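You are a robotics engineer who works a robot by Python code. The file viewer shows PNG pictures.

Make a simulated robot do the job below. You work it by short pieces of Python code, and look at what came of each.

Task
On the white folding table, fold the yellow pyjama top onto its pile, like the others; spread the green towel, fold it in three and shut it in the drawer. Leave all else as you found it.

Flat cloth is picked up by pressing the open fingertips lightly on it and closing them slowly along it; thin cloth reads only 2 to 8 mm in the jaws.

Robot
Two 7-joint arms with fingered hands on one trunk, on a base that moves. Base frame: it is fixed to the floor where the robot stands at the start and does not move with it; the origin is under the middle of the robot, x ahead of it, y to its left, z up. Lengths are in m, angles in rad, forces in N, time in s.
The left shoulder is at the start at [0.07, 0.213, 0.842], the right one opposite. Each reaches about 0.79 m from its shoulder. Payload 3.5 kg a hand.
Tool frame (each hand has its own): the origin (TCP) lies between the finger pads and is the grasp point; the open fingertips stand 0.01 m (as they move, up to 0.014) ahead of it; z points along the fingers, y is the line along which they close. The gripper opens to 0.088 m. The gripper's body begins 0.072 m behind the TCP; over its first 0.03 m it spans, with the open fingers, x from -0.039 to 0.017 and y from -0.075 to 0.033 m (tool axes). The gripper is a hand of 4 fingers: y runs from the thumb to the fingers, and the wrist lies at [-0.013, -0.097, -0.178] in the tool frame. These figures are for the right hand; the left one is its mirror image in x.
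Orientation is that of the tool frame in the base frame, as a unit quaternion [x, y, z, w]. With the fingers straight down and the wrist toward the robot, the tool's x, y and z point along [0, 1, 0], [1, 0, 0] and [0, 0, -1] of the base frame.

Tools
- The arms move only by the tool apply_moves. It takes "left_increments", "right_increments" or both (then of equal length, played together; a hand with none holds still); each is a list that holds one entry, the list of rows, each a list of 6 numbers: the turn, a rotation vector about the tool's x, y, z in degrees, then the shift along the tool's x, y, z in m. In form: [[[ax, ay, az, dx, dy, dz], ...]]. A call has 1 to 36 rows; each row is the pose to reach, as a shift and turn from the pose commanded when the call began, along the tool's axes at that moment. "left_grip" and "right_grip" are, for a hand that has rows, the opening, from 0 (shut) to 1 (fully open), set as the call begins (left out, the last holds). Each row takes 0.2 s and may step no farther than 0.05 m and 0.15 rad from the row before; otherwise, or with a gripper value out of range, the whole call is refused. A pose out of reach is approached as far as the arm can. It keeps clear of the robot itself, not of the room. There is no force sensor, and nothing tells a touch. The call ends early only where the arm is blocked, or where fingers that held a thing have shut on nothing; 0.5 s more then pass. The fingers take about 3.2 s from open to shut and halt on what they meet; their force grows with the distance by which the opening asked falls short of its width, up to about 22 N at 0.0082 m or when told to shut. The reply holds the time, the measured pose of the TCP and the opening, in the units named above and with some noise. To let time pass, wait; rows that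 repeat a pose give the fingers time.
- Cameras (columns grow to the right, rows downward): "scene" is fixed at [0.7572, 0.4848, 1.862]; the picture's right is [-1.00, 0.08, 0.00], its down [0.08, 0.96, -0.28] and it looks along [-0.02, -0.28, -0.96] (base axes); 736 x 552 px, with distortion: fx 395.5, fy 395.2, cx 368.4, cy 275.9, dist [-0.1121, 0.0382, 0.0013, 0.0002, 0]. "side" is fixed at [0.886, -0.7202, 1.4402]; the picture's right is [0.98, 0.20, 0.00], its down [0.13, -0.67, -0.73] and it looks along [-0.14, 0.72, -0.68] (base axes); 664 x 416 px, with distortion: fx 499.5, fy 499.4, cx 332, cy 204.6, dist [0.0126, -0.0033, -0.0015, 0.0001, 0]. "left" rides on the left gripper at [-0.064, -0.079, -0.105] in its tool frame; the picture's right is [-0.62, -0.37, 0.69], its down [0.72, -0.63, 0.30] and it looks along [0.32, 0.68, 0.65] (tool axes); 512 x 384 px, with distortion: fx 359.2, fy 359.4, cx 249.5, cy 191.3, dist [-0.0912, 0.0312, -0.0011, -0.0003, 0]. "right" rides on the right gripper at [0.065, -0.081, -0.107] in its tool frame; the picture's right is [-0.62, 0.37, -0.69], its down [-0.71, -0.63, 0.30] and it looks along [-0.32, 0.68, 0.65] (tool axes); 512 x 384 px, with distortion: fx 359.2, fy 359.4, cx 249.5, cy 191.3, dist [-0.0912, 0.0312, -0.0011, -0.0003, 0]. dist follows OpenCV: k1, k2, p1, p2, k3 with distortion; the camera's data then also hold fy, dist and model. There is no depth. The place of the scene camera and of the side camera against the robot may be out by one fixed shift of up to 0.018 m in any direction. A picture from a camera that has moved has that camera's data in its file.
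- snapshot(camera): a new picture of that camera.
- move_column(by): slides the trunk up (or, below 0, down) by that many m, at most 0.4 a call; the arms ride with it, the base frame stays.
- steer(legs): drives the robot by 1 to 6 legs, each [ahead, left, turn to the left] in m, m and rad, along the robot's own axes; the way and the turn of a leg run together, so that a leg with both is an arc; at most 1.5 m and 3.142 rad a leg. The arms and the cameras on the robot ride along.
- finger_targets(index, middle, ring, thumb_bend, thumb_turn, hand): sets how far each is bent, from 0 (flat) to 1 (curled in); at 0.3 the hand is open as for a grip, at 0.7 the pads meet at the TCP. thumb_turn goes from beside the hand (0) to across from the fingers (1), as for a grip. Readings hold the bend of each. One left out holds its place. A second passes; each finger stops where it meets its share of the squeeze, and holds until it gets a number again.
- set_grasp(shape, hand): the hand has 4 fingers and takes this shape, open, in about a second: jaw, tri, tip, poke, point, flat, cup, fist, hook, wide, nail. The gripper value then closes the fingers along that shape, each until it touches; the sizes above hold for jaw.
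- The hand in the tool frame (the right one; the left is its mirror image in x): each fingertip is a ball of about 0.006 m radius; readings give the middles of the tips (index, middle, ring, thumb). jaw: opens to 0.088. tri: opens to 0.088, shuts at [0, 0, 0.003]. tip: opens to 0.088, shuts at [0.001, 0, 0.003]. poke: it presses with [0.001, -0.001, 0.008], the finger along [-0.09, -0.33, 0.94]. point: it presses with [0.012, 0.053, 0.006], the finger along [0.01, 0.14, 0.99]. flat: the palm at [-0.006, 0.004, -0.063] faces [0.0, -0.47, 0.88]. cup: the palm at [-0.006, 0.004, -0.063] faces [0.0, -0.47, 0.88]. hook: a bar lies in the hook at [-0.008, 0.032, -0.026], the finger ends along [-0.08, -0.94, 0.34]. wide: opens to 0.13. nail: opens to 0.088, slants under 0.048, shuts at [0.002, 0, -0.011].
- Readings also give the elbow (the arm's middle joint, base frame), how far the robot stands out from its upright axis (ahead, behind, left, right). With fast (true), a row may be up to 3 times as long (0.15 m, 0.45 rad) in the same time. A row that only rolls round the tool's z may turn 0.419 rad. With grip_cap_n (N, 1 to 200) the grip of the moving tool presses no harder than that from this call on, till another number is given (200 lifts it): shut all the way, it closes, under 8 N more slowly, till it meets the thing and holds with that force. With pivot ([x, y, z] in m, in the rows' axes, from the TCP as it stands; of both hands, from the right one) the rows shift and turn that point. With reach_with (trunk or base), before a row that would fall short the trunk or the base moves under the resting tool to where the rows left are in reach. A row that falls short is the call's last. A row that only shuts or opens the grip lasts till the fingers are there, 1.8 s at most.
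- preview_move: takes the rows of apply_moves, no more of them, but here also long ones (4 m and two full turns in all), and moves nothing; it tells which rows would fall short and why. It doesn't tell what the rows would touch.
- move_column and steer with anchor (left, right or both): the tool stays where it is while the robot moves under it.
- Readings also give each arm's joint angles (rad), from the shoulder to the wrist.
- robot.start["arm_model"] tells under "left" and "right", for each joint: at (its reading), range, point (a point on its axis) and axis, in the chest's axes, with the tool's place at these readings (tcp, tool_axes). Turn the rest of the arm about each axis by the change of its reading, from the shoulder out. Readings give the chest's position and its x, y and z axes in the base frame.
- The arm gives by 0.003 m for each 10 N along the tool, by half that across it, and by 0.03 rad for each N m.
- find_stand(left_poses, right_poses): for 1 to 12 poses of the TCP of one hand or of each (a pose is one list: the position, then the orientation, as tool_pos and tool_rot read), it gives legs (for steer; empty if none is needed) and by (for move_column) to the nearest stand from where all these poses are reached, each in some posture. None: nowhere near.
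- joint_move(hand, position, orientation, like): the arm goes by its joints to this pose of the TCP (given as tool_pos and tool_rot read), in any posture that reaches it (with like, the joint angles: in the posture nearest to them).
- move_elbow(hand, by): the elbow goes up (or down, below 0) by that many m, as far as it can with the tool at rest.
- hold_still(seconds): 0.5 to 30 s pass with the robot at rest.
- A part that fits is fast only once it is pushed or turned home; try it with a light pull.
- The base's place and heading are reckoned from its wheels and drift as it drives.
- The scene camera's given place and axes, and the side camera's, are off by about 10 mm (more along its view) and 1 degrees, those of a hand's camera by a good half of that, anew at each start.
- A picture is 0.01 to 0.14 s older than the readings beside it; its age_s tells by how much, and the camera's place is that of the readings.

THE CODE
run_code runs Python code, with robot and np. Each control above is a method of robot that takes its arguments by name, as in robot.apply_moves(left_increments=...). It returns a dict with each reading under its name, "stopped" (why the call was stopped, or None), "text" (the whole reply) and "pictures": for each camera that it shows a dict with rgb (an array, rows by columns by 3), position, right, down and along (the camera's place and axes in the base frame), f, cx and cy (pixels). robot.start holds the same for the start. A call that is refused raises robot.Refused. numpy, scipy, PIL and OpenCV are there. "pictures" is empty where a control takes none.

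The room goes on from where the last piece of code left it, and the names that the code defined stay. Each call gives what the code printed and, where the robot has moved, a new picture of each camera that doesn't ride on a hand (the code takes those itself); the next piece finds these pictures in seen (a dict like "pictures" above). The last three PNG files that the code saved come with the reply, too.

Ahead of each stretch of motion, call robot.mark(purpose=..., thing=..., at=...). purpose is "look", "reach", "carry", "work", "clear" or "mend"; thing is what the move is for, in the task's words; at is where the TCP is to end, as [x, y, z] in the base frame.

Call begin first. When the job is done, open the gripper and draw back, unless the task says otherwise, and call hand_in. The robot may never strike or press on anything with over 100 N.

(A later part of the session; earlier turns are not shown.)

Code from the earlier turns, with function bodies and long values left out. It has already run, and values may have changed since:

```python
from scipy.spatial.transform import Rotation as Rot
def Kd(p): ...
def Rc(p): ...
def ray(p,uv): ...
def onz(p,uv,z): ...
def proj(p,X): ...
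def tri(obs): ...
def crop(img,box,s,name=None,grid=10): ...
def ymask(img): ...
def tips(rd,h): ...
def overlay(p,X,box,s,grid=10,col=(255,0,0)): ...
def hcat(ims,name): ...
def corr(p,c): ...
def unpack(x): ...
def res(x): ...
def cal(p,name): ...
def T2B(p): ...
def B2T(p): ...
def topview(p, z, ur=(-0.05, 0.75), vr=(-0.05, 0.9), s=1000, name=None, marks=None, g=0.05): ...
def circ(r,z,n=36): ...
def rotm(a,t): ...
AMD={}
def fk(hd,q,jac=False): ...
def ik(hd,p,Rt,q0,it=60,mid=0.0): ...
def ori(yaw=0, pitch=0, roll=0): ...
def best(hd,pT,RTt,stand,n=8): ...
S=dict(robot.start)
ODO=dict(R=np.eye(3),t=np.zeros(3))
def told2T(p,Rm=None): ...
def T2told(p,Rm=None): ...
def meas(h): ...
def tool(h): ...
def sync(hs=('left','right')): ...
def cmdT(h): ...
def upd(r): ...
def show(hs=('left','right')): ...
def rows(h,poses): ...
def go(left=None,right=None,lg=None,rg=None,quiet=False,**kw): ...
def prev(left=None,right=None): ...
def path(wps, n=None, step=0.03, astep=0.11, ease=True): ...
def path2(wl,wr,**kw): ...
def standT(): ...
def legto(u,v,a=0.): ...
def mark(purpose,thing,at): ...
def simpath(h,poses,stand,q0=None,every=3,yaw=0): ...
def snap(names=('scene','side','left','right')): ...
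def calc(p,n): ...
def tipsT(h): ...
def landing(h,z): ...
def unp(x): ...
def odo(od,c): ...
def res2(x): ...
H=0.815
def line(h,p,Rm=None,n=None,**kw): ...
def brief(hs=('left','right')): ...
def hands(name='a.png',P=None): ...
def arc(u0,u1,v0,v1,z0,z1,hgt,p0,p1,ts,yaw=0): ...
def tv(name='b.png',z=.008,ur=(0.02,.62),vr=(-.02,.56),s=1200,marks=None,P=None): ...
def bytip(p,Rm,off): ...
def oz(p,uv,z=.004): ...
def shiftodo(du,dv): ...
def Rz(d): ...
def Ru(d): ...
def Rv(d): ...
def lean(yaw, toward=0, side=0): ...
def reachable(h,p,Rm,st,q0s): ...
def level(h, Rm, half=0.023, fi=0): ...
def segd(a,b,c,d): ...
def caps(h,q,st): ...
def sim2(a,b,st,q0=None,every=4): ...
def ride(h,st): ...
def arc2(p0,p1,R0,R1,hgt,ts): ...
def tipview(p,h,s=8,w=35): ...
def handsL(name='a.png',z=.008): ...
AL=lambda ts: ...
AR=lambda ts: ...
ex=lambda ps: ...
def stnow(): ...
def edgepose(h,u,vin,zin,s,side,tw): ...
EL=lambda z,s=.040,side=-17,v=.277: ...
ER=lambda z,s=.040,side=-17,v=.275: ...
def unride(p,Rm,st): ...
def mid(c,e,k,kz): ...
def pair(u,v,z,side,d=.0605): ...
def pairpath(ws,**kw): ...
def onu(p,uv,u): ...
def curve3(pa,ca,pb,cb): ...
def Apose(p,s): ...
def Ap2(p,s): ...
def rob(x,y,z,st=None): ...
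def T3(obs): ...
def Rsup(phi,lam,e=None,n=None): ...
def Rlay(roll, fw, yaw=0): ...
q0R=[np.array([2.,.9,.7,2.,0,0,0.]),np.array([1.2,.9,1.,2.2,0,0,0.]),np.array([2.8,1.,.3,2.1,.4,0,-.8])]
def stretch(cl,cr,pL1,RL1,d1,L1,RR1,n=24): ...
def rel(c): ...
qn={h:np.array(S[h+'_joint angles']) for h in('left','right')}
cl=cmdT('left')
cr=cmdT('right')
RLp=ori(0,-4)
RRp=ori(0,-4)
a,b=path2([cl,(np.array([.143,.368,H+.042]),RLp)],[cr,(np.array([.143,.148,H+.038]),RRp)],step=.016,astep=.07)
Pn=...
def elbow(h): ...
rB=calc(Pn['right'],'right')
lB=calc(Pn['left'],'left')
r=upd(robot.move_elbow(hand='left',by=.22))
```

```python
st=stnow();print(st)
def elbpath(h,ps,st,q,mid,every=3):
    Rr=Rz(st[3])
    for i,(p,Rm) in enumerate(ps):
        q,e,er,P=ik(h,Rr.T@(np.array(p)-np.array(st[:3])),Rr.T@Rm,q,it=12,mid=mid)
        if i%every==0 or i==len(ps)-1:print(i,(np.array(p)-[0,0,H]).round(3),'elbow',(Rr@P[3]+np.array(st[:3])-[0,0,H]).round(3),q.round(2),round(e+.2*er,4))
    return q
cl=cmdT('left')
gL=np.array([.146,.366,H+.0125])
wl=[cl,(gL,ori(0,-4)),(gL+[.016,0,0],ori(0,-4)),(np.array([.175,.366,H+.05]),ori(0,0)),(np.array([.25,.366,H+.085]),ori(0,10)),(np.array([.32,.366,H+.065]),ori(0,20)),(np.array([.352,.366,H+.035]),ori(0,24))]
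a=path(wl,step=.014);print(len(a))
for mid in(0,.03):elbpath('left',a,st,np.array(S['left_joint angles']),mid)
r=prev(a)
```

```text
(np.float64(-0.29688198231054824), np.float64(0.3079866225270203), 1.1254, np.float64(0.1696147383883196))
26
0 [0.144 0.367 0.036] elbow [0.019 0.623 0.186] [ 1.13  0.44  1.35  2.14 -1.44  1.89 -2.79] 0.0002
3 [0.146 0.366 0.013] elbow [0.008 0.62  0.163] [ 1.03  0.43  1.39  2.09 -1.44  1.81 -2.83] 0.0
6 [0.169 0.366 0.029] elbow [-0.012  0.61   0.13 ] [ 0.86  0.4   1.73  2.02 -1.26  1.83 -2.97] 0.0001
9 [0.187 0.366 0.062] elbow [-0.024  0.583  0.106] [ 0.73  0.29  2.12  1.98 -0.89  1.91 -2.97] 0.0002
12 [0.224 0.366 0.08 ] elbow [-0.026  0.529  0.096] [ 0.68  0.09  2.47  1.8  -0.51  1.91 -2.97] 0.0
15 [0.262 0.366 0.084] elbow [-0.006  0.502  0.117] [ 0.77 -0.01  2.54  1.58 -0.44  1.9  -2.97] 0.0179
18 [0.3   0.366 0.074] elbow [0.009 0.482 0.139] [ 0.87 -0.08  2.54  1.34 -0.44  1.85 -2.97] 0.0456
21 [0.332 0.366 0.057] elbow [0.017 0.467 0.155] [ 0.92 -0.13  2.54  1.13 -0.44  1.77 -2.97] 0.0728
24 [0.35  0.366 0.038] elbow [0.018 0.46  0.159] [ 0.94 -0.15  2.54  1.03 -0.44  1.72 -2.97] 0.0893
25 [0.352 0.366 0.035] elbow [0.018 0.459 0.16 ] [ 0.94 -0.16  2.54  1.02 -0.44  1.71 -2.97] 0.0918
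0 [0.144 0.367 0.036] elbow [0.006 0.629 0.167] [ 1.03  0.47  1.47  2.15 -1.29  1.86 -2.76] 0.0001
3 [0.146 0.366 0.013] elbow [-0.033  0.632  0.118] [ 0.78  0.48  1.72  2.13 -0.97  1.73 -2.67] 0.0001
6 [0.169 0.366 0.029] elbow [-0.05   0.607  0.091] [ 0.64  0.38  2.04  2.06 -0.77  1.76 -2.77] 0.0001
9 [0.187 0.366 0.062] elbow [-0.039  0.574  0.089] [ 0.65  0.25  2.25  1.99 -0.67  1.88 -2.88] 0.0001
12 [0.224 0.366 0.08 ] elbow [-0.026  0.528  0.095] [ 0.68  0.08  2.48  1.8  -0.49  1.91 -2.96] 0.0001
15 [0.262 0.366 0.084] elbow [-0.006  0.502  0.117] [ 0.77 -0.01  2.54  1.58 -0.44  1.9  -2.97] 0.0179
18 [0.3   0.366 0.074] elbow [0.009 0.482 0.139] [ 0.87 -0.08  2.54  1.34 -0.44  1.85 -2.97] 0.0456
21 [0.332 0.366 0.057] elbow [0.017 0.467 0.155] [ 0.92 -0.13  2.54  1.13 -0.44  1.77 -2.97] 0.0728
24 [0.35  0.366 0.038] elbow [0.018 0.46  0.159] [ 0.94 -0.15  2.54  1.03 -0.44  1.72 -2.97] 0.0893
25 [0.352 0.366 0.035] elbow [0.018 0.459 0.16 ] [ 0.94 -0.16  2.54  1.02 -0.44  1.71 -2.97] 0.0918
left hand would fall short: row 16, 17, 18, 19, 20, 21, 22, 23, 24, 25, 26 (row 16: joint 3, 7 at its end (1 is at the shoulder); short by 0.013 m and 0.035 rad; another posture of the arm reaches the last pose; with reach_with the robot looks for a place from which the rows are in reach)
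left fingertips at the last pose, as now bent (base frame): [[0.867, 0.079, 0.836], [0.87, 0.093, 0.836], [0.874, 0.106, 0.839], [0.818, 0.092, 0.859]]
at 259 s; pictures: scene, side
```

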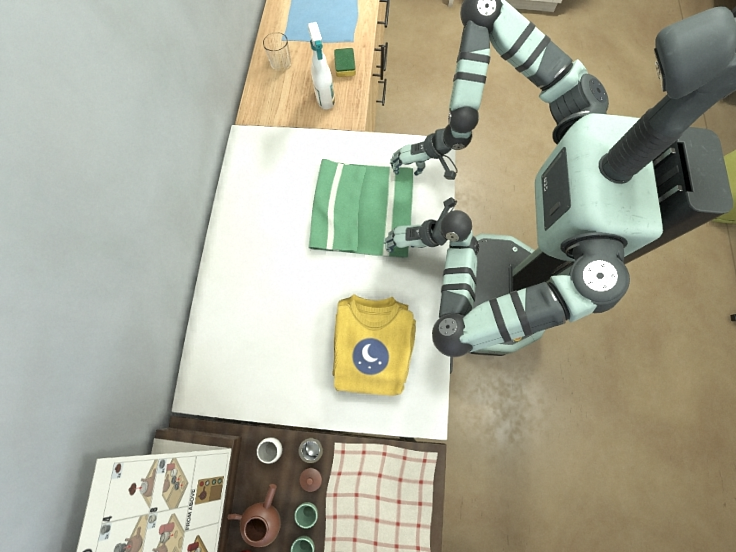

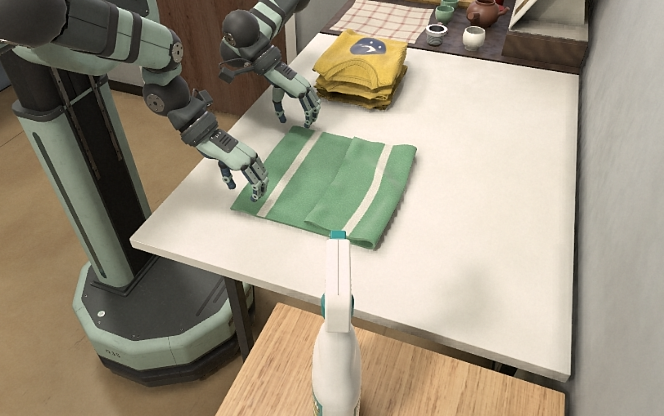

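```python
st=stnow();Rr=Rz(st[3]);o=np.array(st[:3])
def qfor(h,p,Rm,q0,mid=.1):
    q,e,er,P=ik(h,Rr.T@(np.array(p)-o),Rr.T@Rm,q0,it=60,mid=mid);return q,e+.2*er
def jline(h,qa,qb,n=10):
    for t in np.linspace(0,1,n+1):
        q=qa+(qb-qa)*t;C=caps(h,q,st);p,Rm,P=fk(h,q)
        low=min(min(c[0][2],c[1][2])-c[2] for c in C.values())-H
        B=caps('right',np.array(S['right_joint angles']),st)
        d=min(segd(C[x][0],C[x][1],B[y][0],B[y][1])-C[x][2]-B[y][2] for x in C for y in B)
        print(round(t,1),(Rr@p+o-[0,0,H]).round(3),'z',(Rr@Rm[:,2]).round(2),'low %.3f gap %.2f'%(low,d))
qa0=np.array(S['left_joint angles'])
qa,_=qfor('left',(.144,.367,H+.10),ori(0,-4),qa0,0);print(qa.round(2),_)
for q0 in([2.,.6,.6,2.2,.7,.5,-.5],[1.7,.5,.9,2.2,1.,.9,-.3]):
    qb,e=qfor('left',(.144,.367,H+.10),ori(0,-4),np.array(q0),.03);print(qb.round(2),e)
    jline('left',qa,qb)
```

```text
[ 0.67  0.35  2.19  2.26 -0.43  1.98 -2.56] 0.00023073697451461494
[2.25 0.13 0.94 2.23 1.06 0.4  0.44] 3.209426690573049e-05
0.0 [0.144 0.367 0.1  ] z [ 0.07 -0.   -1.  ] low 0.043 gap 0.05
0.1 [0.166 0.314 0.15 ] z [ 0.32 -0.11 -0.94] low 0.072 gap 0.05
0.2 [0.166 0.256 0.193] z [ 0.48 -0.26 -0.84] low 0.105 gap 0.02
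0.3 [0.145 0.202 0.22 ] z [ 0.52 -0.42 -0.74] low 0.142 gap 0.02
0.4 [0.113 0.159 0.223] z [ 0.46 -0.55 -0.69] low 0.182 gap 0.02
0.5 [0.082 0.135 0.203] z [ 0.34 -0.61 -0.72] low 0.189 gap -0.02
0.6 [0.062 0.136 0.167] z [ 0.21 -0.57 -0.8 ] low 0.151 gap -0.05
0.7 [0.06  0.163 0.127] z [ 0.11 -0.45 -0.89] low 0.109 gap -0.03
0.8 [0.078 0.214 0.095] z [ 0.05 -0.29 -0.95] low 0.076 gap -0.01
0.9 [0.109 0.284 0.084] z [ 0.04 -0.13 -0.99] low 0.064 gap 0.03
1.0 [0.144 0.367 0.1  ] z [ 0.07 -0.   -1.  ] low 0.081 gap 0.05
[2.08 0.23 1.13 2.22 1.29 0.45 0.4 ] 4.0087008894897335e-05
0.0 [0.144 0.367 0.1  ] z [ 0.07 -0.   -1.  ] low 0.043 gap 0.05
0.1 [0.168 0.322 0.145] z [ 0.31 -0.08 -0.95] low 0.069 gap 0.05
0.2 [0.173 0.271 0.185] z [ 0.48 -0.22 -0.85] low 0.099 gap 0.03
0.3 [0.159 0.222 0.21 ] z [ 0.53 -0.37 -0.76] low 0.131 gap 0.01
0.4 [0.134 0.181 0.214] z [ 0.49 -0.49 -0.72] low 0.166 gap 0.01
0.5 [0.108 0.158 0.198] z [ 0.39 -0.55 -0.74] low 0.183 gap 0.00
0.6 [0.089 0.157 0.167] z [ 0.26 -0.53 -0.81] low 0.151 gap -0.02
0.7 [0.084 0.18  0.131] z [ 0.16 -0.43 -0.89] low 0.113 gap -0.01
0.8 [0.095 0.226 0.102] z [ 0.09 -0.29 -0.95] low 0.082 gap 0.01
0.9 [0.117 0.29  0.089] z [ 0.06 -0.14 -0.99] low 0.069 gap 0.03
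1.0 [0.144 0.367 0.1  ] z [ 0.07 -0.   -1.  ] low 0.081 gap 0.05
at 259 s; pictures: none, as the robot has not moved
```

```python
cl=cmdT('left')
for yw,pt,dp in[(-35,-4,[0,0,.01]),(-35,-15,[0,0,.01]),(-30,-20,[.02,0,.02]),(-45,-10,[0,0,.01])]:
    a=path([cl,(cl[0]+dp,ori(yw,pt))],astep=.08,ease=False);print(yw,pt,len(a))
    elbpath('left',a,st,qa0,0.,every=3)
    r=robot.preview_move(left_increments=[rows('left',a)]);print(r['text'].split('\n')[0][:160])
```

```text
-35 -4 8
0 [0.144 0.368 0.043] elbow [0.009 0.628 0.171] [ 1.05  0.46  1.47  2.16 -1.44  1.86 -2.94] 0.0
3 [0.144 0.368 0.047] elbow [-0.133  0.556  0.032] [ 0.25  0.17  2.54  2.24 -0.22  1.68 -2.97] 0.0116
6 [0.144 0.368 0.051] elbow [-0.144  0.545  0.028] [ 0.21  0.13  2.54  2.26 -0.04  1.65 -2.97] 0.0591
7 [0.144 0.368 0.052] elbow [-0.148  0.541  0.026] [ 0.2   0.12  2.54  2.27  0.03  1.63 -2.97] 0.0748
left hand would fall short: row 5, 6, 7, 8 (row 5: joint 3, 7 at its end (1 is at the shoulder); short by 0.002 m and 0.105 rad; another posture of the arm reac
-35 -15 8
0 [0.144 0.368 0.043] elbow [0.009 0.631 0.173] [ 1.06  0.47  1.44  2.18 -1.44  1.83 -2.92] 0.0
3 [0.144 0.368 0.047] elbow [0.004 0.644 0.175] [ 1.06  0.52  1.34  2.31 -1.44  1.66 -2.97] 0.0344
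6 [0.144 0.368 0.051] elbow [0.007 0.655 0.192] [ 1.15  0.55  1.15  2.43 -1.44  1.48 -2.97] 0.0727
7 [0.144 0.368 0.052] elbow [0.009 0.658 0.199] [ 1.18  0.56  1.07  2.46 -1.44  1.41 -2.97] 0.0851
left hand would fall short: row 5, 6, 7, 8 (row 5: joint 3, 7 at its end (1 is at the shoulder); short by 0.003 m and 0.087 rad; another posture of the arm reac
-30 -20 8
0 [0.147 0.368 0.044] elbow [0.011 0.63  0.176] [ 1.07  0.47  1.42  2.17 -1.44  1.82 -2.89] 0.0
3 [0.154 0.368 0.052] elbow [0.002 0.644 0.172] [ 1.05  0.52  1.38  2.28 -1.44  1.63 -2.97] 0.0277
6 [0.162 0.368 0.059] elbow [0.003 0.655 0.185] [ 1.11  0.56  1.22  2.38 -1.44  1.44 -2.97] 0.0625
7 [0.164 0.368 0.062] elbow [0.004 0.659 0.191] [ 1.14  0.57  1.15  2.4  -1.44  1.37 -2.97] 0.074
left hand would fall short: row 5, 6, 7, 8 (row 5: joint 3, 7 at its end (1 is at the shoulder); short by 0.003 m and 0.052 rad; another posture of the arm reac
-45 -10 10
0 [0.144 0.368 0.043] elbow [0.008 0.629 0.17 ] [ 1.05  0.47  1.46  2.17 -1.44  1.84 -2.94] 0.0
3 [0.144 0.368 0.046] elbow [-0.142  0.561  0.03 ] [ 0.22  0.19  2.54  2.26 -0.22  1.62 -2.97] 0.0128
6 [0.144 0.368 0.049] elbow [-0.159  0.556  0.025] [ 0.16  0.17  2.54  2.3  -0.04  1.54 -2.97] 0.0603
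9 [0.144 0.368 0.052] elbow [-0.175  0.56   0.022] [ 0.1   0.19  2.54  2.31  0.13  1.42 -2.97] 0.1064
left hand would fall short: row 5, 6, 7, 8, 9, 10 (row 5: joint 3, 7 at its end (1 is at the shoulder); short by 0.002 m and 0.122 rad; another posture of the a
at 259 s; pictures: scene, side
```

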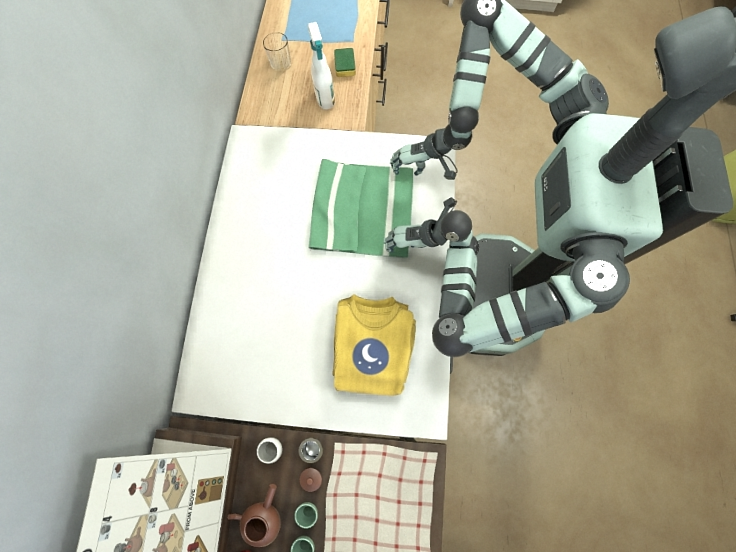

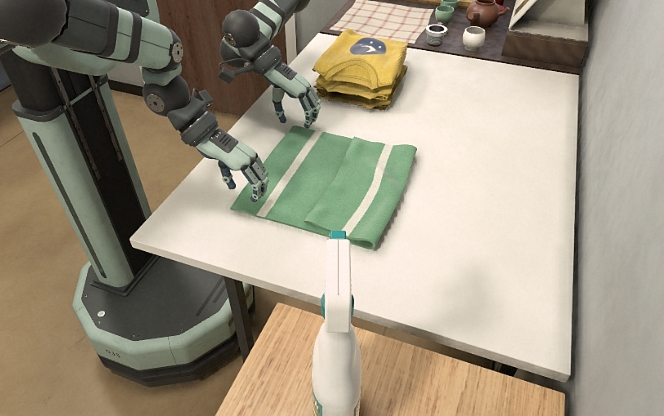

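```python
def family(h,p,Rm,q0,n=40,d=.06):
    out=[];pl=Rr.T@(np.array(p)-o);Rl=Rr.T@Rm;m=AMD[h]
    for sg in(1,-1):
        q=q0.copy();last=None
        for k in range(n):
            J=fk(h,q,True)[3];nv=np.linalg.svd(J)[2][-1]
            if last is None:nv=nv*sg
            elif nv@last<0:nv=-nv
            last=nv;q2,e,er,_=ik(h,pl,Rl,q+d*nv,it=10)
            if e+.2*er>.001 or np.linalg.norm(q2-q)<.3*d:break
            q=q2;out.append(q.copy())
    return out
Bc=caps('right',np.array(S['right_joint angles']),st)
def jcost(qa,qb,n=12):
    ps=[];gap=9;low=9
    for t in np.linspace(0,1,n+1):
        q=qa+(qb-qa)*t;C=caps('left',q,st);ps.append(Rr@fk('left',q)[0]+o)
        gap=min(gap,min(segd(C[x][0],C[x][1],Bc[y][0],Bc[y][1])-C[x][2]-Bc[y][2] for x in('palm','fing','cam','wrist') for y in('palm','fing','cam','wrist','fore')))
    ps=np.array(ps);dev=max(segd(ps[0],ps[-1]+1e-6,p,p+1e-6) for p in ps)
    return round(dev,3),round(gap,3),round(ps[:,2].min()-H,3),round(ps[:,1].max(),3)
for pa,Ra in[((.144,.368,.042),ori(0,-4)),((.15,.39,.075),ori(0,-4)),((.17,.39,.08),ori(10,-25))]:
    pa=np.array(pa)+[0,0,H]
    qa=qa0.copy()
    for p_,R_ in path([cl,(pa+1e-5,Ra)],n=8):qa,e=ik('left',Rr.T@(p_-o),Rr.T@R_,qa,it=12,mid=.02)[:2]
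    print('start',qa.round(2),round(e,4))
    for pb,Rb in[((.146,.39,.075),ori(0,-4)),((.146,.42,.085),ori(-15,-4)),((.17,.42,.09),ori(-10,-25))]:
        pb=np.array(pb)+[0,0,H];q0,e=qfor('left',pb,Rb,np.array([2.,.6,.6,2.2,.7,.5,-.5]),.03)
        F=family('left',pb,Rb,q0)[::4];res=sorted([(jcost(qa,q),tuple(q.round(2))) for q in F],key=lambda x:x[0][0])
        print('  ',(pb-[0,0,H]).round(3),[float(x) for x in res[0][0]],[float(x) for x in res[0][1]])
```

```text
start [ 0.83  0.49  1.76  2.19 -0.91  1.82 -2.64] 0.0
   [0.146 0.39  0.075] [0.186, 0.005, 0.042, 0.39] [1.94, 0.34, 1.17, 2.23, 1.36, 0.58, 0.33]
   [0.146 0.42  0.085] [0.137, 0.023, 0.042, 0.42] [1.6, 0.73, 1.6, 2.29, 1.37, 0.63, -0.34]
   [0.17 0.42 0.09] [0.068, 0.032, 0.042, 0.42] [0.98, 0.73, 2.13, 2.37, 1.44, 1.23, -0.6]
start [ 0.87  0.52  1.84  2.24 -0.98  1.91 -2.76] 0.0
   [0.146 0.39  0.075] [0.198, 0.018, 0.067, 0.39] [1.94, 0.34, 1.17, 2.23, 1.36, 0.58, 0.33]
   [0.146 0.42  0.085] [0.142, 0.044, 0.075, 0.42] [1.6, 0.73, 1.6, 2.29, 1.37, 0.63, -0.34]
   [0.17 0.42 0.09] [0.074, 0.054, 0.075, 0.42] [0.98, 0.73, 2.13, 2.37, 1.44, 1.23, -0.6]
start [ 1.42  0.54  1.13  2.26 -0.63  1.83 -1.74] 0.0
   [0.146 0.39  0.075] [0.126, 0.006, 0.066, 0.39] [1.94, 0.34, 1.17, 2.23, 1.36, 0.58, 0.33]
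   [0.146 0.42  0.085] [0.084, 0.029, 0.08, 0.42] [1.86, 0.7, 1.27, 2.31, 1.14, 0.59, -0.31]
   [0.17 0.42 0.09] [0.045, 0.034, 0.08, 0.42] [1.52, 0.76, 1.48, 2.38, 1.19, 1.18, -0.36]
at 259 s; pictures: none, as the robot has not moved
```

```python
cl=cmdT('left')
mark('mend','left arm posture',(.146,.415,H+.085))
a=line('left',(.155,.39,H+.08),ori(3,-14),step=.015)
r=prev(a)
if 'fall short' not in r['text']:
    go(a,quiet=True);qa=np.array(S['left_joint angles']);print(qa,elbow('left'))
    pb=np.array([.146,.415,H+.085]);Rb=ori(-10,-6)
    q0,e=qfor('left',pb,Rb,np.array([2.,.6,.6,2.2,.7,.5,-.5]),.03)
    F=[q for q in family('left',pb,Rb,q0)[::2] if q[4]<1.25];res=sorted([(jcost(qa,q),tuple(q.round(3))) for q in F],key=lambda x:x[0][0])
    print(res[0]);qb=np.array(res[0][1]);jline('left',qa,qb,8)
```

```text
every row is in reach
left fingertips at the last pose, as now bent (base frame): [[0.681, 0.136, 0.899], [0.683, 0.15, 0.899], [0.684, 0.164, 0.902], [0.629, 0.148, 0.885]]
[ 1.318  0.586  1.225  2.327 -1.127  1.829 -2.374] [0.024 0.658 0.236]
((np.float64(0.126), np.float64(0.036), np.float64(0.083), np.float64(0.415)), (np.float64(1.901), np.float64(0.601), np.float64(1.222), np.float64(2.322), np.float64(1.22), np.float64(0.654), np.float64(-0.076)))
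0.0 [0.149 0.395 0.083] z [ 0.24  0.02 -0.97] low 0.066 gap 0.06
0.1 [0.173 0.367 0.118] z [ 0.44 -0.04 -0.9 ] low 0.103 gap 0.05
0.2 [0.181 0.334 0.143] z [ 0.55 -0.14 -0.83] low 0.129 gap 0.04
0.4 [0.177 0.305 0.152] z [ 0.56 -0.25 -0.79] low 0.138 gap 0.04
0.5 [0.167 0.287 0.145] z [ 0.51 -0.32 -0.8 ] low 0.131 gap 0.04
0.6 [0.155 0.288 0.126] z [ 0.41 -0.33 -0.85] low 0.112 gap 0.05
0.8 [0.147 0.311 0.104] z [ 0.29 -0.27 -0.92] low 0.088 gap 0.06
0.9 [0.145 0.355 0.088] z [ 0.19 -0.15 -0.97] low 0.070 gap 0.08
1.0 [0.146 0.415 0.085] z [ 0.1  -0.02 -0.99] low 0.066 gap 0.11
at 261 s; pictures: scene, side
```

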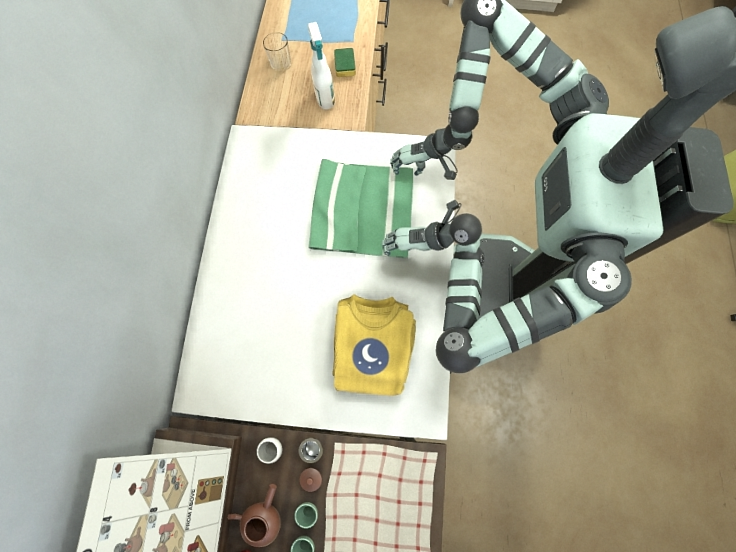

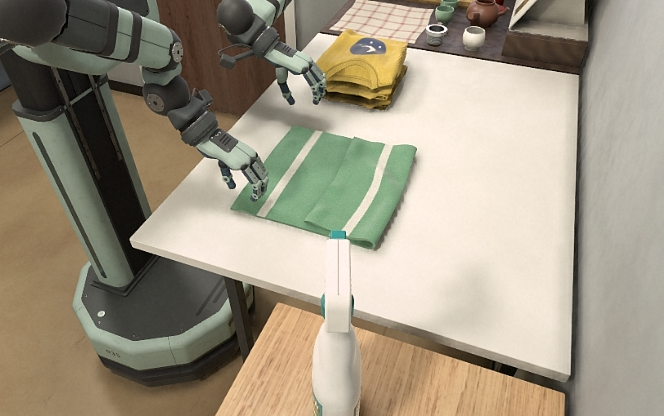

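```python
pt_,Rt_=T2told(pb,Rb)
try:
    r=upd(robot.joint_move(hand='left',position=[float(x) for x in pt_],orientation=[float(x) for x in Rot.from_matrix(Rt_).as_quat()],like=[float(x) for x in qb]));sync(['left'])
    print(r['stopped'],S['left_joint angles'],elbow('left'),cmdT('left')[0]-[0,0,H])
except robot.Refused as e:print('refused',e)
cl=cmdT('left');cr=cmdT('right')
def foldpath(c,g):
    v=g[1];return [c,(g+[0,0,.025],ori(0,-4)),(g,ori(0,-4)),(g+[.016,0,0],ori(0,-4)),(np.array([.175,v,H+.05]),ori(0,0)),(np.array([.25,v,H+.085]),ori(0,10)),(np.array([.32,v,H+.065]),ori(0,20)),(np.array([.355,v,H+.035]),ori(0,24))]
gL=np.array([.146,.366,H+.0125]);gR=np.array([.144,.146,H+.0115])
a,b=path2(foldpath(cl,gL),foldpath(cr,gR),step=.016);r=prev(a,b)
```

```text
None [1.967, 0.593, 1.154, 2.358, 1.185, 0.651, -0.04] [0.018 0.66  0.4  ] [0.1462 0.4152 0.0849]
every row is in reach
left fingertips at the last pose, as now bent (base frame): [[0.871, 0.078, 0.837], [0.873, 0.092, 0.837], [0.878, 0.105, 0.839], [0.822, 0.091, 0.859]]
right fingertips at the last pose, as now bent (base frame): [[0.835, -0.129, 0.837], [0.833, -0.143, 0.837], [0.832, -0.157, 0.839], [0.785, -0.126, 0.859]]
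at 264 s; pictures: scene, side
```

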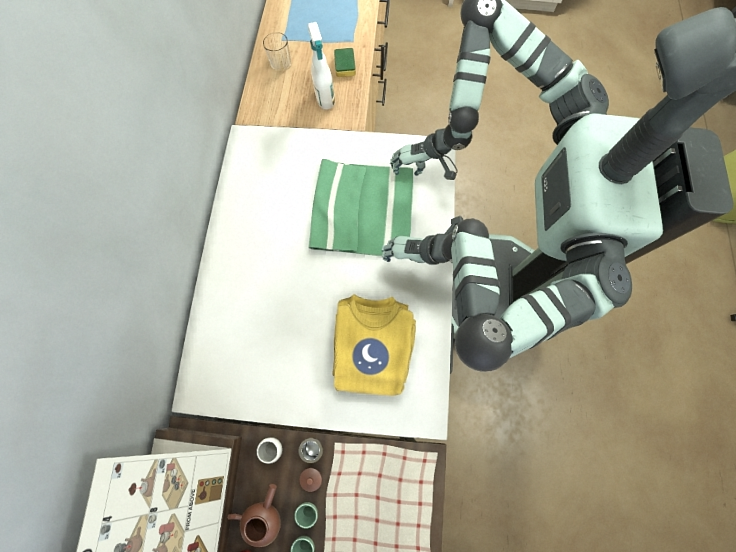

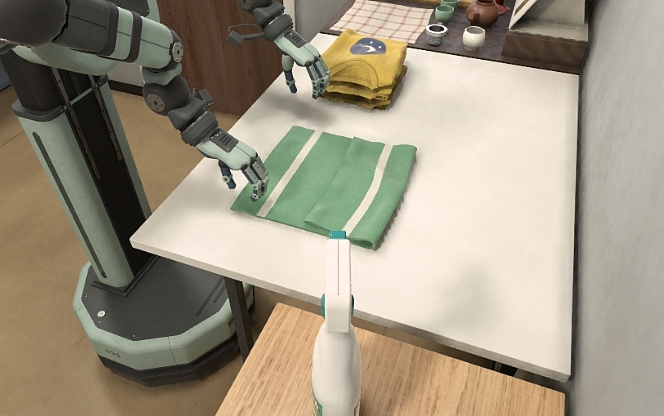

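```python
gL=np.array([.146,.367,H+.0125]);gR=np.array([.1445,.144,H+.0115]);RLp=ori(0,-4);RRp=ori(0,-4)
a,b=path2([cl,(gL+[0,.004,.035],RLp),(gL+[0,0,.014],RLp)],[cr,(gR+[0,0,.012],RRp)],step=.016)
mark('reach','green towel, near corners',gL)
go(a,b,quiet=True);brief(['left','right'])
Pn=snap();rB=calc(Pn['right'],'right');lB=calc(Pn['left'],'left');SDn=cal(Pn['side'],'side');SCn=cal(Pn['scene'],'scene')
hcat([crop(Pn['left']['rgb'],(220,220,380,384),5),crop(Pn['right']['rgb'],(110,220,270,384),5)],'b.png')
hcat([tipview(SDn,'left',8,40),tipview(SDn,'right',8,40)],'a.png')
```

```text
left cmd z-H 0.0265 dev [ 0.1 -0.6  0.4] rot [-0.1 -0.1 -0. ] open 0.042 tips z [ 3.6  3.9 -0.2  2.9] y [ 27.4  26.9  27.7 -27.3] chest 1.1259
right cmd z-H 0.0235 dev [ 0.5 -0.6  0.8] rot [-0.1 -0.1 -0. ] open 0.0426 tips z [2.8 2.5 0.2 2.7] y [ 26.6  26.7  26.6 -28. ] chest 1.1259
at 266 s; pictures: scene, side, b.png, a.png
```

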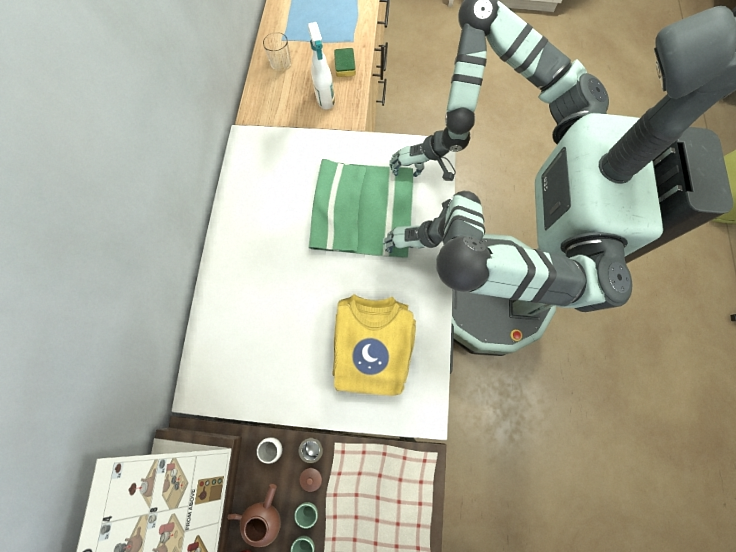

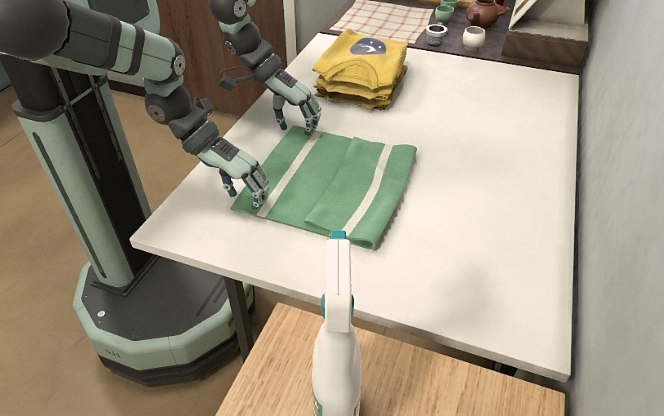

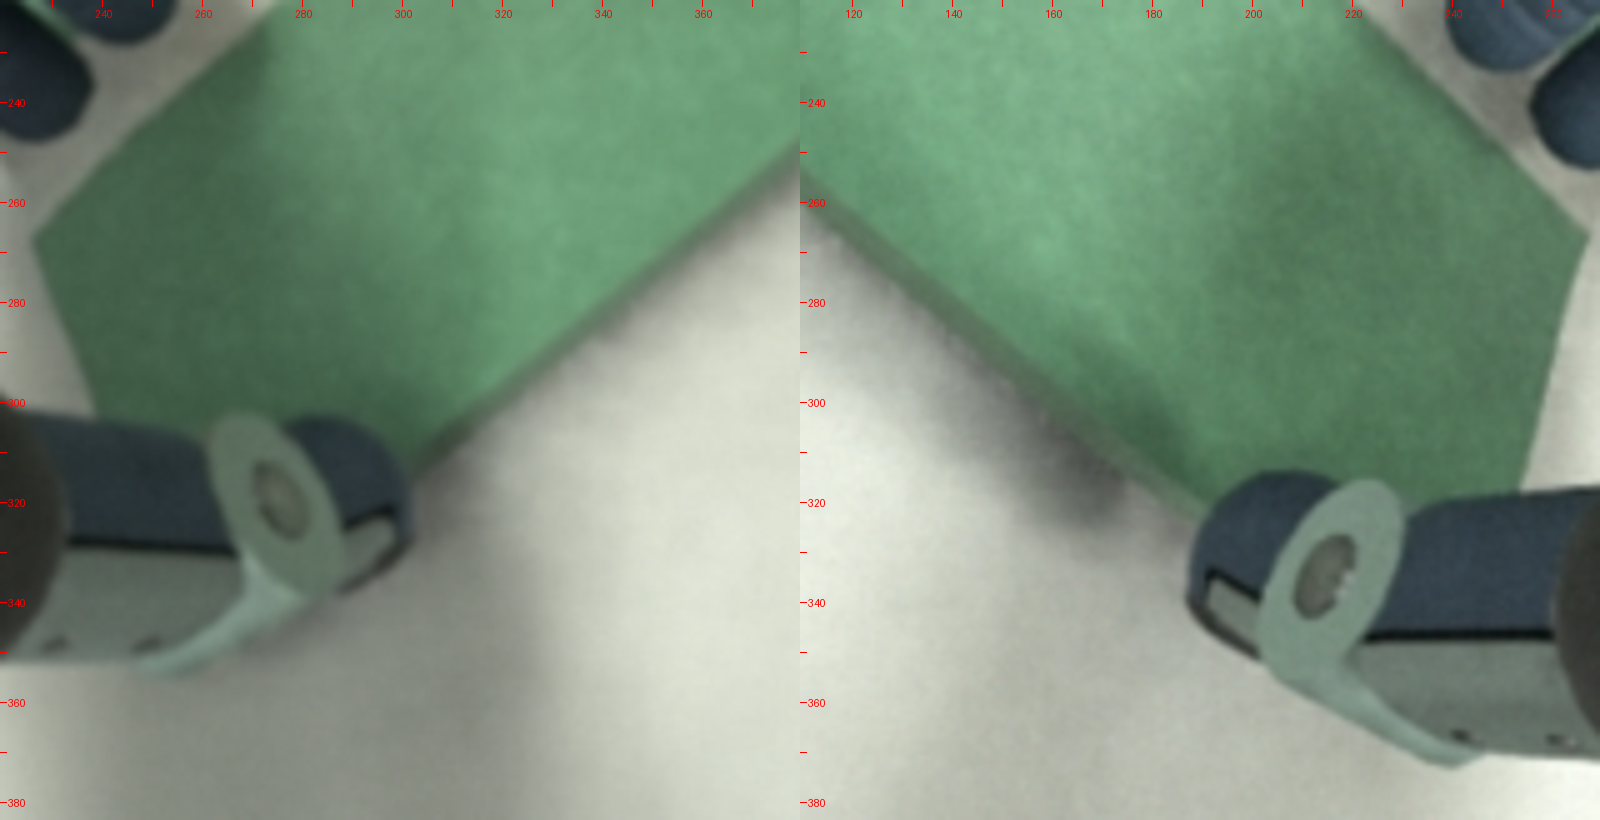

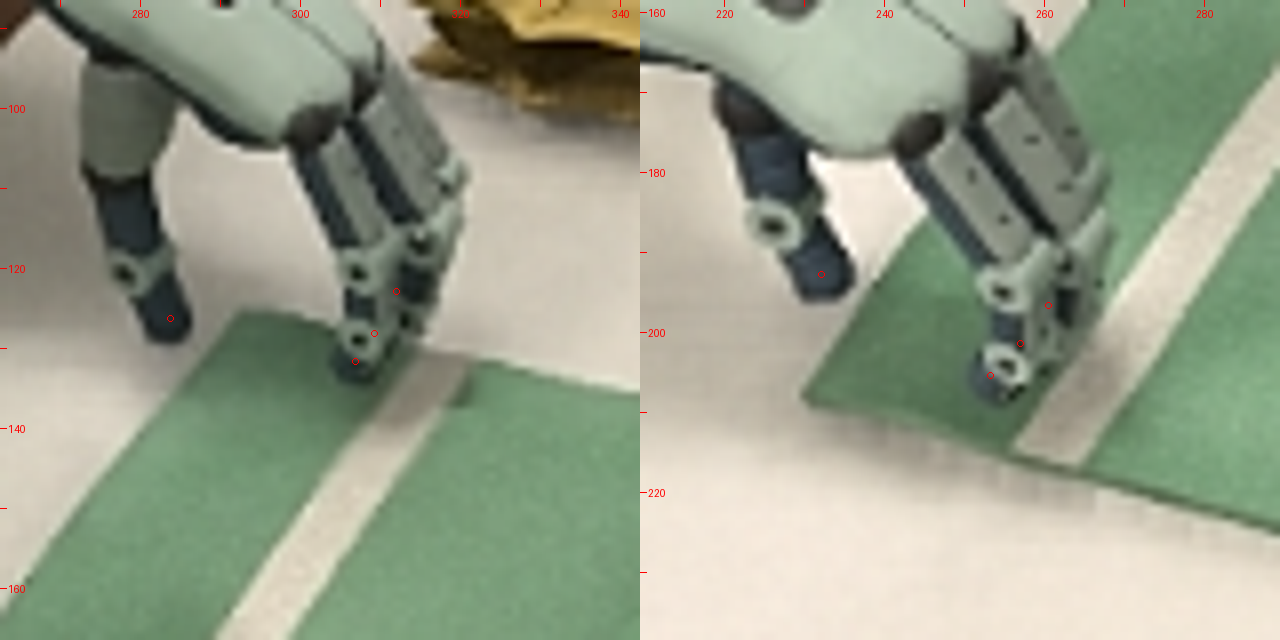

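```python
eL=oz(lB,[(305,308),(340,279),(379,247)],.006);eR=oz(rB,[(188,321),(150,287),(111,254)],.005)
print(eL,oz(lB,[(226,268)],.006),eR,oz(rB,[(267,267)],.005));print(tipsT('left'),tipsT('right'))
dL=eL[0,0]-tipsT('left')[3,0];dR=eR[0,0]-tipsT('right')[3,0];print(dL,dR)
gL[0]+=np.clip(dL-.009,-.004,.004);gR[0]+=np.clip(dR-.009,-.004,.004);gL[1]+=.002
cl=cmdT('left');cr=cmdT('right')
a,b=path2([cl,(gL,RLp)],[cr,(gR,RRp)],step=.006)
go(a,b,quiet=True);brief(['left','right']);print(tipsT('left')-[0,0,H],tipsT('right')-[0,0,H])
```

```text
[[0.1248 0.3638 0.821 ]
 [0.1239 0.3427 0.821 ]
 [0.1228 0.3215 0.821 ]] [[0.1768 0.3976 0.821 ]] [[0.1238 0.1454 0.82  ]
 [0.1239 0.1675 0.82  ]
 [0.1233 0.1877 0.82  ]] [[0.1784 0.1166 0.82  ]]
[[0.1737 0.3614 0.8403]
 [0.1732 0.3754 0.8399]
 [0.1737 0.3896 0.844 ]
 [0.1191 0.3667 0.8371]] [[0.1718 0.1483 0.8384]
 [0.1718 0.1347 0.8387]
 [0.1716 0.1211 0.841 ]
 [0.1173 0.1434 0.8346]]
0.005720459162321209 0.006466906134652922
left cmd z-H 0.0125 dev [ 0.3 -1.5  2.9] rot [-0.1 -0.1 -0.1] open 0.0417 tips z [ 3.6  3.9 -0.2  3.2] y [ 27.4  26.9  27.7 -27.2] chest 1.1264
right cmd z-H 0.0115 dev [ 0.1 -0.4  3.6] rot [-0.1 -0.2 -0. ] open 0.0426 tips z [2.8 2.5 0.2 1.5] y [ 26.6  26.7  26.6 -27.5] chest 1.1264
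[[0.1706 0.3625 0.0138]
 [0.1701 0.3765 0.0134]
 [0.1706 0.3907 0.0175]
 [0.1161 0.3675 0.0103]] [[0.1688 0.1485 0.0143]
 [0.1689 0.1349 0.0146]
 [0.1686 0.1213 0.0169]
 [0.1147 0.1436 0.0116]]
at 267 s; pictures: scene, side
```

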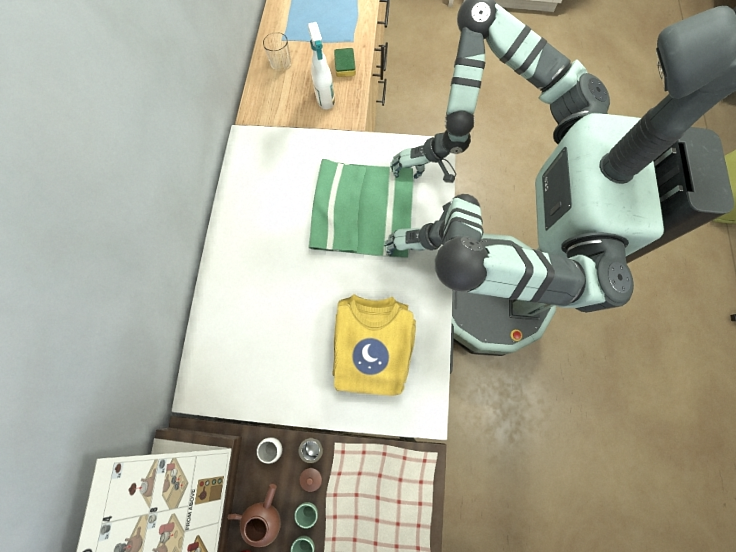

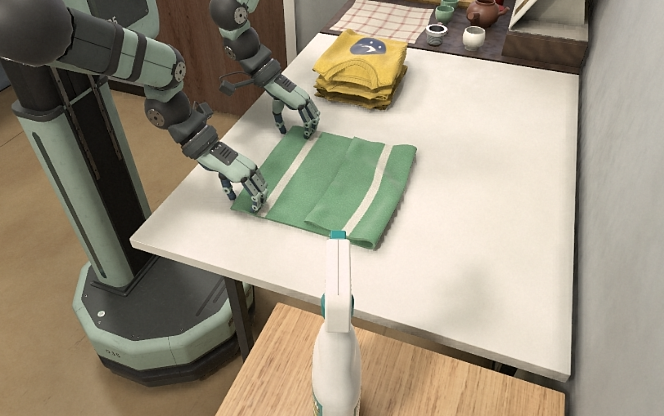

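```python
f0={h:tipsT(h)[0].copy() for h in('left','right')}
ts=np.r_[np.arange(1,8)/7,1,1]
a=[(gL+np.array([.017,0,0])*t,ori(0,-4+1.5*t)) for t in ts];b=[(gR+np.array([.017,0,0])*t,ori(0,-4+1.5*t)) for t in ts]
go(a,b,lg=0,rg=0,quiet=True);brief(['left','right'])
ok=all(S[h+'_fingertips'][0][1]-S[h+'_fingertips'][3][1]>.009 for h in('left','right'));print(ok)
if ok:
    cl=cmdT('left');cr=cmdT('right')
    a,b=path2([cl,(cl[0]+[.002,0,.016],ori(0,-1)),(cl[0]+[.012,0,.036],ori(0,2))],[cr,(cr[0]+[.002,0,.016],ori(0,-1)),(cr[0]+[.012,0,.036],ori(0,2))],step=.009)
    mark('work','green towel',(.355,.367,H+.035))
    go(a,b,quiet=True);brief(['left','right'])
Pn=snap();hands('b.png')
crop(Pn['side']['rgb'],(210,85,430,265),6,'a.png')
```

```text
left cmd z-H 0.0125 dev [ 1.  -0.9  3.1] rot [-0.2 -0.3 -0.2] open 0.0003 tips z [3.  3.1 1.3 3.2] y [  0.8   4.1  -1.  -13. ] chest 1.126
right cmd z-H 0.0115 dev [1.6 0.6 3.9] rot [ 0.3 -0.3  0.1] open 0.002 tips z [4.6 3.5 1.  2.5] y [  3.7   4.6  -1.4 -11.9] chest 1.126
True
left cmd z-H 0.0485 dev [-0.5 -0.2  0.3] rot [-0.3  0.  -0.2] open 0.0 tips z [3.2 2.6 0.3 3.5] y [  1.    3.5  -2.3 -11.9] chest 1.1257
right cmd z-H 0.0475 dev [-0.4 -0.7  0.5] rot [0.1 0.2 0.1] open 0.0 tips z [4.5 3.5 1.  2.9] y [ 4.6  4.4 -1.4 -8.8] chest 1.1257
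at 272 s; pictures: scene, side, b.png, a.png
```

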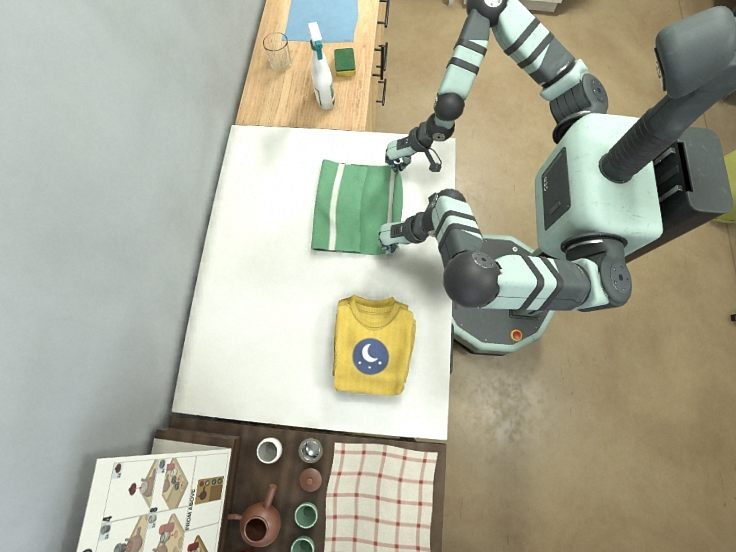

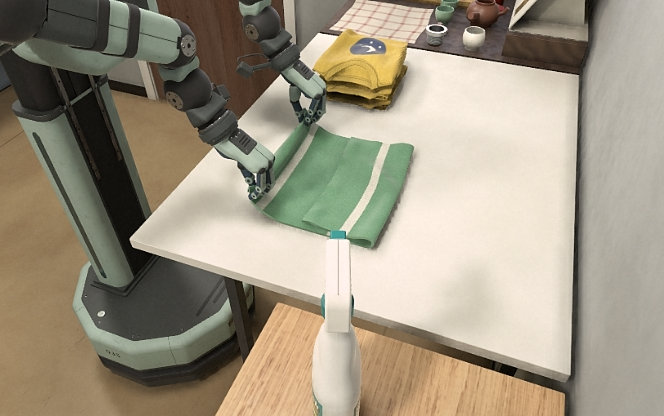

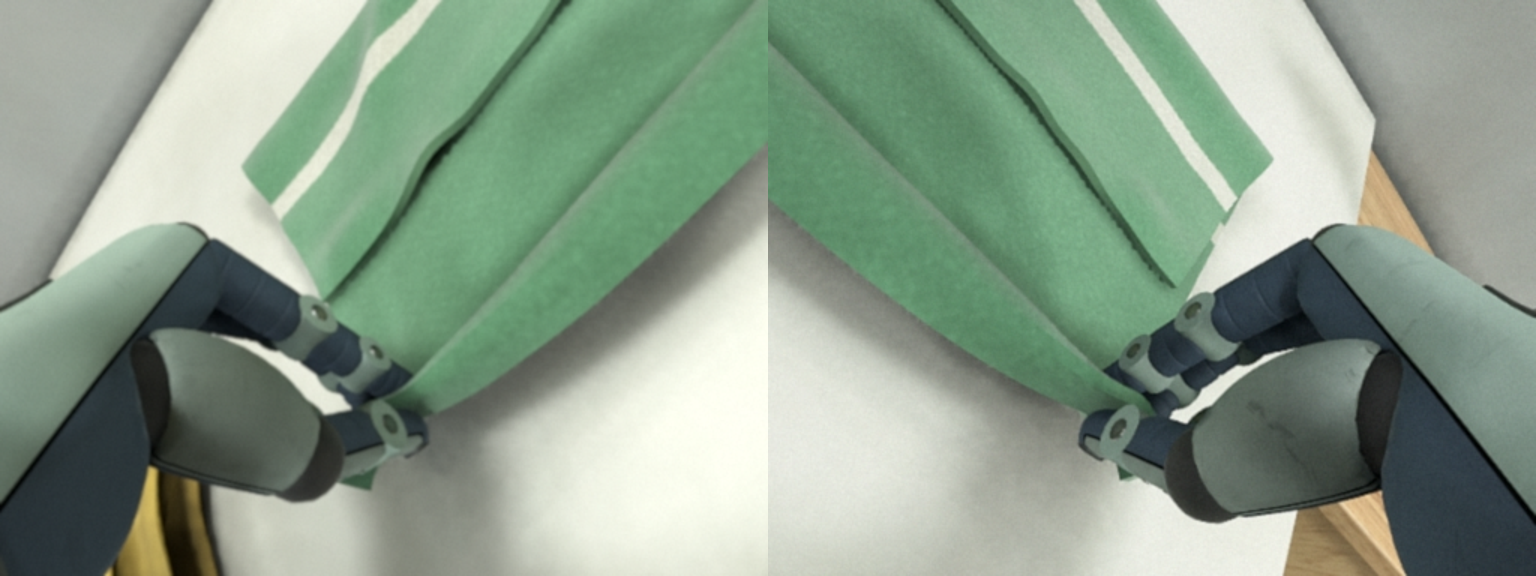

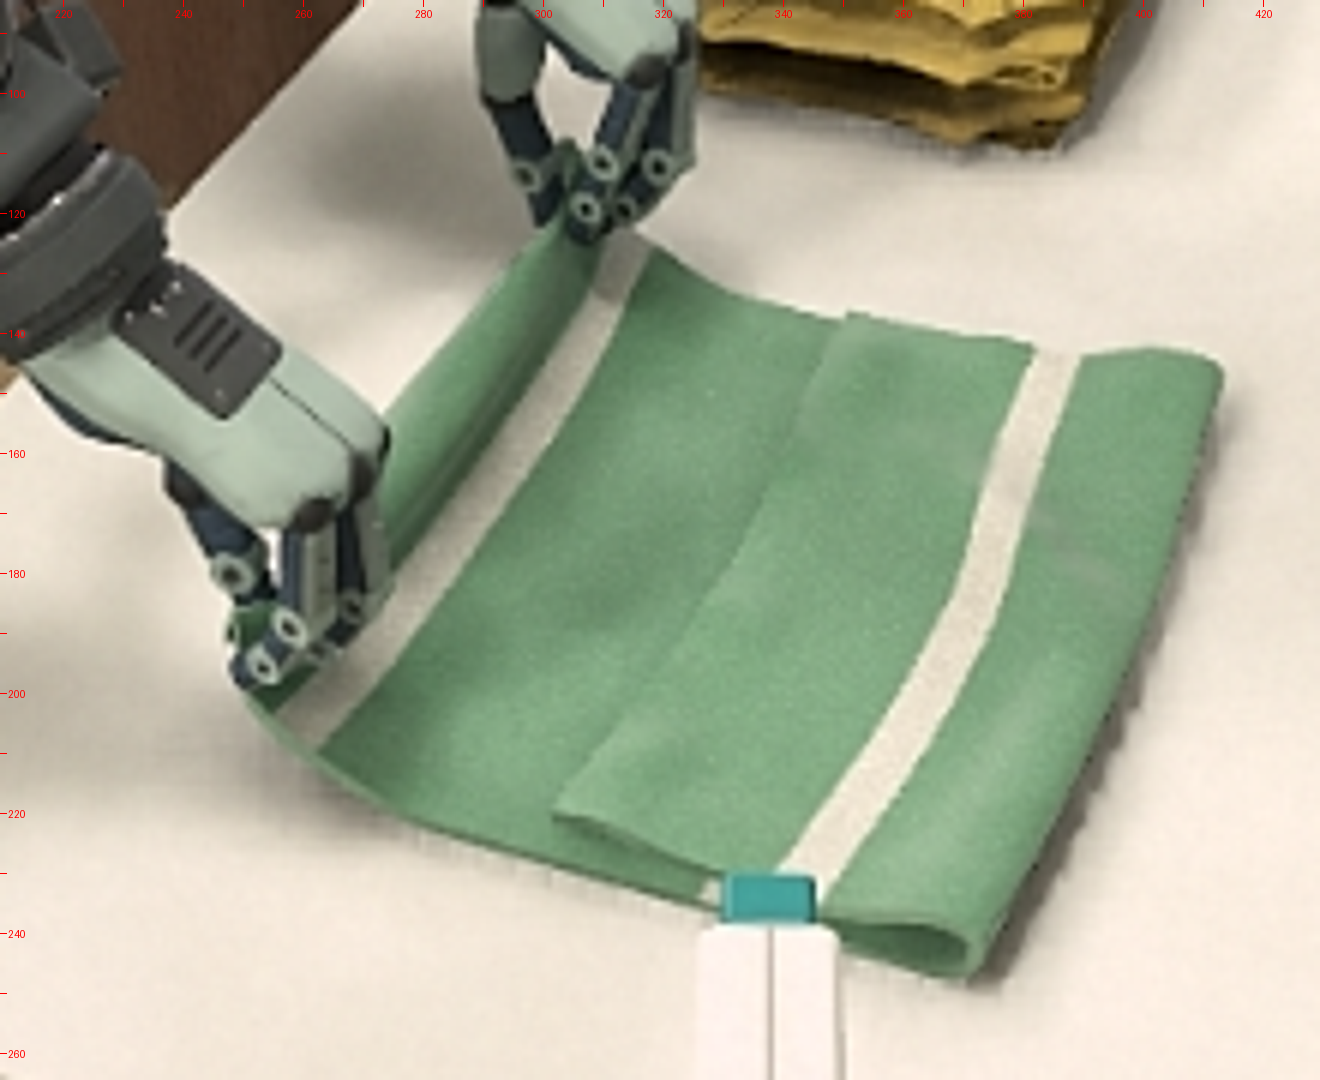

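```python
cl=cmdT('left');cr=cmdT('right')
pts=[(.205,.074,7),(.255,.084,13),(.305,.068,20),(.334,.045,24),(.343,.034,24)]
wl=[cl]+[(np.array([u,cl[0][1]-.001,H+z+.001]),ori(0,p)) for u,z,p in pts]
wr=[cr]+[(np.array([u,cr[0][1]+.001,H+z]),ori(0,p)) for u,z,p in pts]
a,b=path2(wl,wr,step=.017);print(len(a))
r=prev(a,b)
if 'fall short' not in r['text']:
    go(a,b,quiet=True);brief(['left','right']);print(elbow('left'),S['left_joint angles'])
    Pn=snap();hands('b.png');tv('c.png',.012,(0.15,.5),(0.05,.5),1700)
    crop(Pn['side']['rgb'],(250,105,450,265),7,'a.png')
```

```text
15
every row is in reach
left fingertips at the last pose, as now bent (base frame): [[0.836, 0.086, 0.847], [0.84, 0.096, 0.847], [0.839, 0.114, 0.851], [0.825, 0.093, 0.853]]
right fingertips at the last pose, as now bent (base frame): [[0.802, -0.125, 0.844], [0.801, -0.137, 0.845], [0.794, -0.152, 0.849], [0.791, -0.126, 0.851]]
left cmd z-H 0.0350 dev [-0.6 -0.3  1. ] rot [-0.4 -0.  -0.1] open 0.0 tips z [3.2 2.6 0.3 3.2] y [  1.    3.5  -2.3 -13. ] chest 1.1251
right cmd z-H 0.0340 dev [0.2 0.  0.2] rot [-0.1 -0.3 -0.1] open 0.0 tips z [4.5 3.7 1.  2.7] y [ 4.6  2.7 -1.4 -9.8] chest 1.1251
[0.059 0.432 0.308] [1.651, -0.244, 0.501, 0.37, 0.843, -0.836, -0.538]
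at 276 s; pictures: scene, side, b.png, c.png, a.png
```

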